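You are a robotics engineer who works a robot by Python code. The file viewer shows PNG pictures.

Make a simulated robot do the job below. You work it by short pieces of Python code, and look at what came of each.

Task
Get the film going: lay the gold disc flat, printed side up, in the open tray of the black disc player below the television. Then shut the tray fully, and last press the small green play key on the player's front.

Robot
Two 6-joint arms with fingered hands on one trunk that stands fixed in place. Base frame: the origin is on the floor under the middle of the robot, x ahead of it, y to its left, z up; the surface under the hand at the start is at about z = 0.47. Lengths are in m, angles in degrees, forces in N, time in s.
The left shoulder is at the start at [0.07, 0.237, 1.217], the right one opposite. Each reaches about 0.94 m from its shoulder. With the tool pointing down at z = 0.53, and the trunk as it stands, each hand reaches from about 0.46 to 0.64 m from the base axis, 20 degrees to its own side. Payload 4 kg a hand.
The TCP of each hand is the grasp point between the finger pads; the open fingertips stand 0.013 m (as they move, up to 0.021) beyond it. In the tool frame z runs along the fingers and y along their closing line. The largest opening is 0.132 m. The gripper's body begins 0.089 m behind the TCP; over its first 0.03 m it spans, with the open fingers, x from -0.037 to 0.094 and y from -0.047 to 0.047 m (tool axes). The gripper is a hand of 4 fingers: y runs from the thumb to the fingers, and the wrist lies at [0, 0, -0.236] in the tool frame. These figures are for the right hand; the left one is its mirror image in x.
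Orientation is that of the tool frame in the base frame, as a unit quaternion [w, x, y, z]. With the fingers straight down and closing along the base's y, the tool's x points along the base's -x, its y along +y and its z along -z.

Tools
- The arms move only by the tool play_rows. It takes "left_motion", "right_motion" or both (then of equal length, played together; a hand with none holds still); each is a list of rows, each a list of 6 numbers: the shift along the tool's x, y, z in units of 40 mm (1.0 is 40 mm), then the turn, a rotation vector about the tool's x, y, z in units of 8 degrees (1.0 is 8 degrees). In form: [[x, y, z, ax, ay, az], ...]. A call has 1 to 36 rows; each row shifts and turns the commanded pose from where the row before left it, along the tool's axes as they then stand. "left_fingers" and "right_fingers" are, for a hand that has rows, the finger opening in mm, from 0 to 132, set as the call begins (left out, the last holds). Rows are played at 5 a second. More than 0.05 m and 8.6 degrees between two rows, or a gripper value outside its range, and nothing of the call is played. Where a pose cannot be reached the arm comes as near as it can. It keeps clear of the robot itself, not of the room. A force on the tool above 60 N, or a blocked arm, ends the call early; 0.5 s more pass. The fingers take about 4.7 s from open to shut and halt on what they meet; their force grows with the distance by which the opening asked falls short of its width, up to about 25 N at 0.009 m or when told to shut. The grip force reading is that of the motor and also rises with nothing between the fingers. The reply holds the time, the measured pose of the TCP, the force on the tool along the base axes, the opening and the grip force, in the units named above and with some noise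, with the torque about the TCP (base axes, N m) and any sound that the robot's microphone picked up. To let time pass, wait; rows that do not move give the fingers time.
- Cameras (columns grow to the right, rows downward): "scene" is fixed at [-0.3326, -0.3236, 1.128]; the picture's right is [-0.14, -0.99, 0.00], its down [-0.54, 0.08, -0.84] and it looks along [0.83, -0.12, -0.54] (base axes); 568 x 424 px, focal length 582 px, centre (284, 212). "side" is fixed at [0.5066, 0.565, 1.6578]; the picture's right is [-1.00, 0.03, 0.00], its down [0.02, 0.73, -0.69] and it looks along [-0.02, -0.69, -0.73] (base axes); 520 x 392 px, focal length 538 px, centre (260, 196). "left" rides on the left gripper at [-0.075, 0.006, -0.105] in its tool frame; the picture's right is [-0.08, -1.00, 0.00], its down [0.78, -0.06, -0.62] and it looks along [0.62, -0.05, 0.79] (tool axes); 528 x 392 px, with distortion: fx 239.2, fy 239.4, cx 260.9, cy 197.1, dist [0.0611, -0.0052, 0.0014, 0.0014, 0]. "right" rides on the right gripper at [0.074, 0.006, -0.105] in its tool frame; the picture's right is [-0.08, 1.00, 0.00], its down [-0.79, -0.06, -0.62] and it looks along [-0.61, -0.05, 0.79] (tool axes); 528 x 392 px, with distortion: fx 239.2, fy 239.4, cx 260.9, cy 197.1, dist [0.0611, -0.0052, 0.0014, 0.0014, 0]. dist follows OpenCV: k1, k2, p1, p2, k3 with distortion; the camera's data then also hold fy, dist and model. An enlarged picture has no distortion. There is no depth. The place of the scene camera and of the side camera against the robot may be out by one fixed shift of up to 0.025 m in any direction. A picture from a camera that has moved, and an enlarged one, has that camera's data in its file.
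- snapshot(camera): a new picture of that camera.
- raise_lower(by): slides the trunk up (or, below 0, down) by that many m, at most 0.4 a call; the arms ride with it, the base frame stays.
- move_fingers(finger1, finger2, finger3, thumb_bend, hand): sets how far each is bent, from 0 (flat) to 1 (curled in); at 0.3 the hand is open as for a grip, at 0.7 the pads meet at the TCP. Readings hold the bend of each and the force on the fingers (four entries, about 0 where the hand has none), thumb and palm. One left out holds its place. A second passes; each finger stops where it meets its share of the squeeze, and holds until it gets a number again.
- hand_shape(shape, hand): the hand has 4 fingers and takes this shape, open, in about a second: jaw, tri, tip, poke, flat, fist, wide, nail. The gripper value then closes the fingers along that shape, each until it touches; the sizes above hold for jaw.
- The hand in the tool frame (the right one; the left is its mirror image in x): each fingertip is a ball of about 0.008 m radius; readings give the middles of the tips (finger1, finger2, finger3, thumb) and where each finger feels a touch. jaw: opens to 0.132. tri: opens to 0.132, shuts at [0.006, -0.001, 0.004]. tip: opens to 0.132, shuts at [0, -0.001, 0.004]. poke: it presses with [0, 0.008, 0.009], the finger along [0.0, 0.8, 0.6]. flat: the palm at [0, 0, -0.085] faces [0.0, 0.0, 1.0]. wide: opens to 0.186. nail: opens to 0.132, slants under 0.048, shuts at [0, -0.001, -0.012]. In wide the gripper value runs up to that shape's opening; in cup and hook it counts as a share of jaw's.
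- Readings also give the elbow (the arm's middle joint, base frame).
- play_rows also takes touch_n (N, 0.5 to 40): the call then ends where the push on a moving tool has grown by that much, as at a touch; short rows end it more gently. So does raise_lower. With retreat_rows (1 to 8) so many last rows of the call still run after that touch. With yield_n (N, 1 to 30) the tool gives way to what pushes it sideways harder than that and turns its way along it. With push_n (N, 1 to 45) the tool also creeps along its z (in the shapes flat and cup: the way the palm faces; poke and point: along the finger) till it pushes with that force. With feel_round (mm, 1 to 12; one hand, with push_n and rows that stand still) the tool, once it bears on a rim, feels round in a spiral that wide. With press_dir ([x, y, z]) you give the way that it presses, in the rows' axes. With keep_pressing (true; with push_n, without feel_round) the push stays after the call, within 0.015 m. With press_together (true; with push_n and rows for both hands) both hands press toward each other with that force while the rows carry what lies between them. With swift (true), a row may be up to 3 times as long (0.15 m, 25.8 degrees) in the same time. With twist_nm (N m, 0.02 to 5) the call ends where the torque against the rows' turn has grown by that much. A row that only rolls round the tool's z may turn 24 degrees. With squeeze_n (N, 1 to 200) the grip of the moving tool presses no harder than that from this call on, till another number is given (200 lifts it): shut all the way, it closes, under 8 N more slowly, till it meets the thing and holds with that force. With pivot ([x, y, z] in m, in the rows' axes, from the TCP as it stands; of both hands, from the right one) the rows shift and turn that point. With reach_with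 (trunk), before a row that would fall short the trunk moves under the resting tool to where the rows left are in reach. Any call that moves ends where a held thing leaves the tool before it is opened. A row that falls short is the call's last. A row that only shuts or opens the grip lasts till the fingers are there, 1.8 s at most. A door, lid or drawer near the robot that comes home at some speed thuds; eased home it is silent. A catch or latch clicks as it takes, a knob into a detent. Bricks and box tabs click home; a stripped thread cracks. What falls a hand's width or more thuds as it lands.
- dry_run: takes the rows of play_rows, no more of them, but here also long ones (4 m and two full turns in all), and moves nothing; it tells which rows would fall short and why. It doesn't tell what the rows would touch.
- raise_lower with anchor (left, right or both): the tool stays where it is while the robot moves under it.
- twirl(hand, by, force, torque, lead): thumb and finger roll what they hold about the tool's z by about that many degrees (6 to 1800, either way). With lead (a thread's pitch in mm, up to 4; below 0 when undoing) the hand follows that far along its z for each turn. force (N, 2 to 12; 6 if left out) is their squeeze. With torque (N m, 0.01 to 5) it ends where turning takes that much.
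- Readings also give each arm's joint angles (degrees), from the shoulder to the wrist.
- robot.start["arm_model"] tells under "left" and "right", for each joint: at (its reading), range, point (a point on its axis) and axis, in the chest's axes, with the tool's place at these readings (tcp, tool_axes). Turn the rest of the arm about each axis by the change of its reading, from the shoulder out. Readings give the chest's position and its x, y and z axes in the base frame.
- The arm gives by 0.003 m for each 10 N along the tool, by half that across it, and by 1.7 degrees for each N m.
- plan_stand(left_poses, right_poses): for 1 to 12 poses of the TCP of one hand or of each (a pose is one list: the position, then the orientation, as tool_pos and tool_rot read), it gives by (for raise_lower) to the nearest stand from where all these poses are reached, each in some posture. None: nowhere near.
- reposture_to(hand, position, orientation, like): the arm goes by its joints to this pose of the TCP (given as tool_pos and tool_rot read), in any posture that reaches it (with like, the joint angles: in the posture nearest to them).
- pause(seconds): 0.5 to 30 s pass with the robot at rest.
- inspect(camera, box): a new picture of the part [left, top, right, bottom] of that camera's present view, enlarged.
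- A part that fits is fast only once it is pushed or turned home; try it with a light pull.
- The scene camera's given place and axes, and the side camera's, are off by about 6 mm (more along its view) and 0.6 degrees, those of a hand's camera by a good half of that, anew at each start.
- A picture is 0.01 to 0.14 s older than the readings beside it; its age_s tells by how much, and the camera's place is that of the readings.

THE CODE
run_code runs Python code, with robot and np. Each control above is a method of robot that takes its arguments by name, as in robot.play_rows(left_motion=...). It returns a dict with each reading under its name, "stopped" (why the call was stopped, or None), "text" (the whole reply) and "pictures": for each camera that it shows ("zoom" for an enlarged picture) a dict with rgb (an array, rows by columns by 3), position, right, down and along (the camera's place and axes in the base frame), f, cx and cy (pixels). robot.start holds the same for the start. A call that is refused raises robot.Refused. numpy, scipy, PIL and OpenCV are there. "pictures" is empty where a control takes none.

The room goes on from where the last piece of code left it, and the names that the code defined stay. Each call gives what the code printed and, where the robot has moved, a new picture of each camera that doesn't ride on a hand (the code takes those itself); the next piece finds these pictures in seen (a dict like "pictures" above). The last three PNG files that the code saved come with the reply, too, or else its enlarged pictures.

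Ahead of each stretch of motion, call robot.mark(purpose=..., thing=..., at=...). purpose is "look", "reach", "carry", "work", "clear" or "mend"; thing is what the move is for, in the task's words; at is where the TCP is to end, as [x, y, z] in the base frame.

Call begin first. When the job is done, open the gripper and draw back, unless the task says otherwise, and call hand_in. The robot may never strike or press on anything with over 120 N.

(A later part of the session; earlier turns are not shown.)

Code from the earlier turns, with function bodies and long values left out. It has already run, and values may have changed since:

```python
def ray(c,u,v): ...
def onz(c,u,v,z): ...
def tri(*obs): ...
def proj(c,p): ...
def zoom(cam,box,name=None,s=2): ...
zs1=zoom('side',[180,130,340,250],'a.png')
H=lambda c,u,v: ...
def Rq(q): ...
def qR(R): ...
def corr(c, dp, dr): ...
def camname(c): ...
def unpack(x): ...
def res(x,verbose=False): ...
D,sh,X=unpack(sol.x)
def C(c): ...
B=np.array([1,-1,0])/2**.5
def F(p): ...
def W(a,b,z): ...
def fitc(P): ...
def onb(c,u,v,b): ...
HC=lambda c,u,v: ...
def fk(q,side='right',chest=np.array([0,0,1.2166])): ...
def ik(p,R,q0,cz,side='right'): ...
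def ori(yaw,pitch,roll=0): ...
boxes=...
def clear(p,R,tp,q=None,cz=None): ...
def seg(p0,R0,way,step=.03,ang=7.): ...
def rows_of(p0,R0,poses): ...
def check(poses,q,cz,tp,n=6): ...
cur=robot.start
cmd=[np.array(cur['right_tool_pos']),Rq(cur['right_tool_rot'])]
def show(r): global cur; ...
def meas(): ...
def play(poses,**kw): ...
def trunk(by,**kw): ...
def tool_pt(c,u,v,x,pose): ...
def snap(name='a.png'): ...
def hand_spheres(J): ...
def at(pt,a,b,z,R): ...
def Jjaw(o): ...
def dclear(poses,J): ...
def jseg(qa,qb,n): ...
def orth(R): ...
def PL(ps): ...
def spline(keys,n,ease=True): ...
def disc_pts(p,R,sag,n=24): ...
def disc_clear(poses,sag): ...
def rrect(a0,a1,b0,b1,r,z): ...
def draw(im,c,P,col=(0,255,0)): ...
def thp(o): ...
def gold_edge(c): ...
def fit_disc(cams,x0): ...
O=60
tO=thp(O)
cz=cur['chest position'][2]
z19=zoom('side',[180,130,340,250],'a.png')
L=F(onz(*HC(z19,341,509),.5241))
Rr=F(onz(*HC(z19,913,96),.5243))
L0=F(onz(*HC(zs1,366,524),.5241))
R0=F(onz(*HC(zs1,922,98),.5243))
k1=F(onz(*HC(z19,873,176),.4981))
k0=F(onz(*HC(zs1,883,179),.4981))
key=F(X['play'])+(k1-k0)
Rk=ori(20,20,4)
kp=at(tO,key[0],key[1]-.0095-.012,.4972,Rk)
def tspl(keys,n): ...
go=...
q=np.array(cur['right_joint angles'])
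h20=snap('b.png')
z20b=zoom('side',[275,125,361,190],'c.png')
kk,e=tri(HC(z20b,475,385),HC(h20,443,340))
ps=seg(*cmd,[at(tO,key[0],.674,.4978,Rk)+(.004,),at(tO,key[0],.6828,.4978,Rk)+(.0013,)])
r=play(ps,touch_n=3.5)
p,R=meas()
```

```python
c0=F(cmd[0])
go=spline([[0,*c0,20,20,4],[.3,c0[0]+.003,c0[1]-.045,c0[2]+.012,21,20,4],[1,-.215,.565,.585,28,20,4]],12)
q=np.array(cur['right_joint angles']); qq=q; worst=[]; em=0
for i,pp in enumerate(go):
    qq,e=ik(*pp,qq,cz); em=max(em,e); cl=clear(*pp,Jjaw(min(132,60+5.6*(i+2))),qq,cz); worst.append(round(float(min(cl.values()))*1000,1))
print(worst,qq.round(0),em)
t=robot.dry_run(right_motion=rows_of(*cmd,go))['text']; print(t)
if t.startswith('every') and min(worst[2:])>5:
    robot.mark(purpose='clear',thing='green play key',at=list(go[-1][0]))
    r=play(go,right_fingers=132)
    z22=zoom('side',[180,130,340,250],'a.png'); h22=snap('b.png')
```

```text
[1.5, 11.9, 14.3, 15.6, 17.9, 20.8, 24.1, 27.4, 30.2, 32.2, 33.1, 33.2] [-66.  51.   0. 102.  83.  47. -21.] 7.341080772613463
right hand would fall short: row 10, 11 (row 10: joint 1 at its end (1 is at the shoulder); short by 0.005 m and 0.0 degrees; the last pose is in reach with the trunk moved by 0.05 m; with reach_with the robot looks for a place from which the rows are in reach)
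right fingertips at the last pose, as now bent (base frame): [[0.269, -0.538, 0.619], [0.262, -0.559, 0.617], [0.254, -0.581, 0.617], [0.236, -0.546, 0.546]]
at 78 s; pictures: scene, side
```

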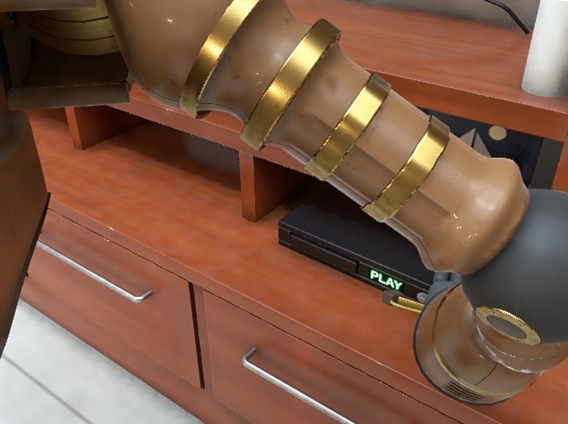

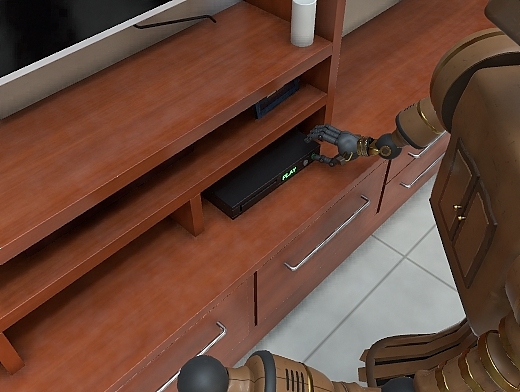

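```python
go=spline([[0,*c0,20,20,4],[.3,c0[0]+.012,c0[1]-.048,c0[2]+.012,20,20,4],[1,-.16,.565,.58,20,20,4]],12)
qq=q; worst=[]; em=0
for i,pp in enumerate(go):
    qq,e=ik(*pp,qq,cz); em=max(em,e); cl=clear(*pp,Jjaw(min(132,60+5.6*(i+2))),qq,cz); worst.append(round(float(min(cl.values()))*1000,1))
print(worst,qq.round(0),em)
t=robot.dry_run(right_motion=rows_of(*cmd,go))['text']; print(t)
if t.startswith('every') and min(worst[2:])>5:
    robot.mark(purpose='clear',thing='green play key',at=list(go[-1][0]))
    r=play(go,right_fingers=132)
    z22=zoom('side',[180,130,340,250],'a.png'); h22=snap('b.png')
```

```text
[2.0, 13.1, 14.4, 15.7, 17.6, 20.0, 22.5, 24.9, 26.9, 28.2, 28.5, 28.3] [-59.  42.   0. 110. 100.  42. -44.] 2.2826939538000998e-11
every row is in reach
right fingertips at the last pose, as now bent (base frame): [[0.31, -0.502, 0.614], [0.3, -0.523, 0.612], [0.289, -0.543, 0.612], [0.276, -0.506, 0.541]]
t 81.0 stopped None F(tcp) [-0.161   0.5641  0.5796] err [-0.001  -0.0009 -0.0004] [ 0.08 -0.16 -0.12]
  force [ 0.1 -0.6  0.2] tq [0.04, 0.01, 0.02] open 0.1317 grip 0.1 ff [0.0, 0.0, 0.0, 0.0, 0.0, 0.1] bend [0.3, 0.3, 0.3, 0.28] q [-58.9, 42.0, 0.0, 109.8, 99.8, 42.5, -44.5] chest [0.0008, -0.0003, 1.0768]
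  extra {"right joints allow a turn about the tool's z of": [210.0, -120.0]}
at 81 s; pictures: scene, side, a.png, b.png
```

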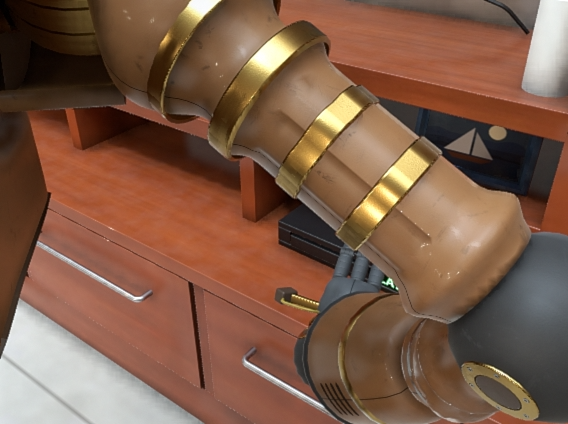

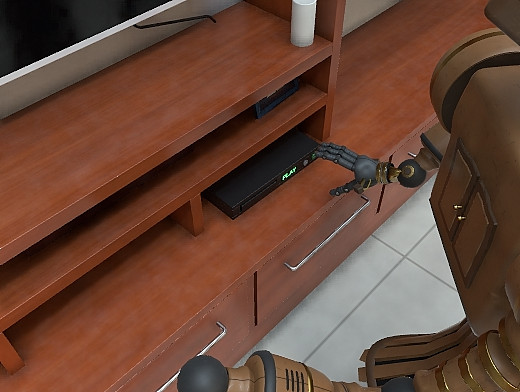

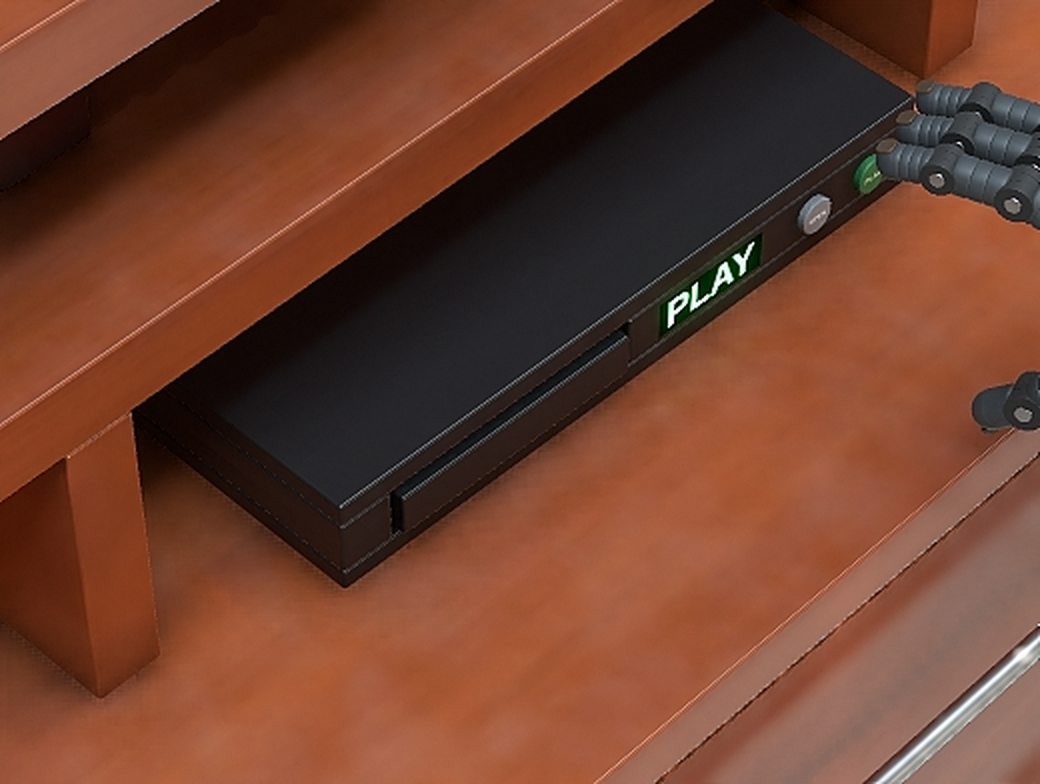

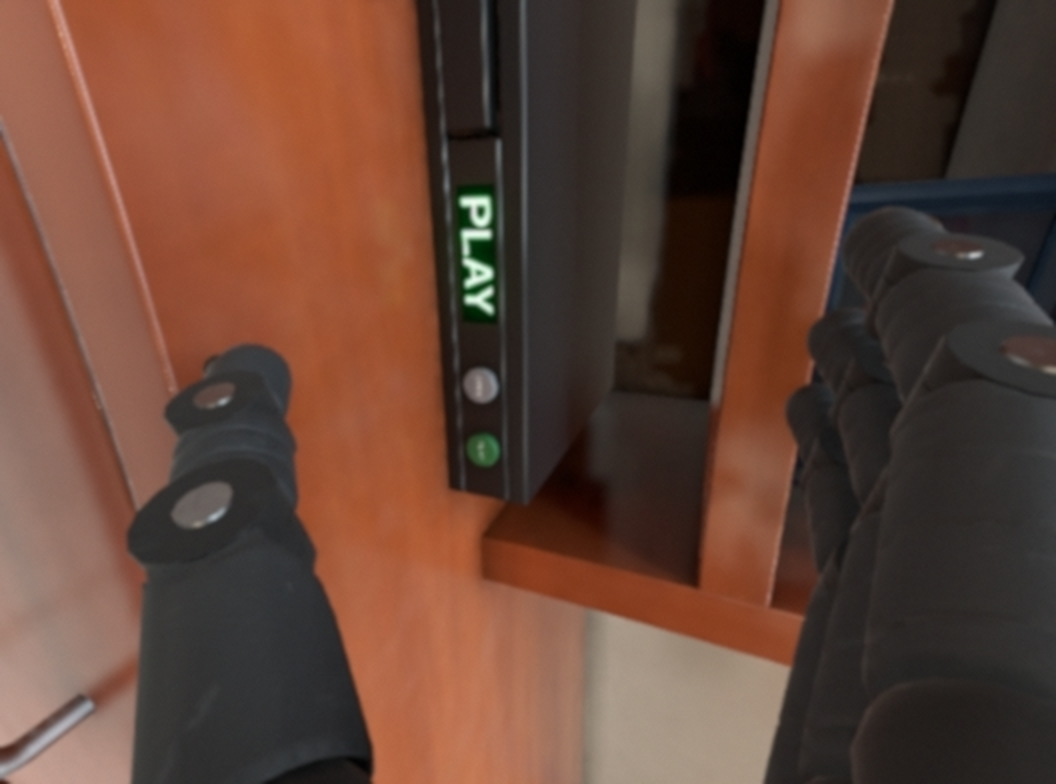

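Request:
hand_in()

```text
Handed in.
```

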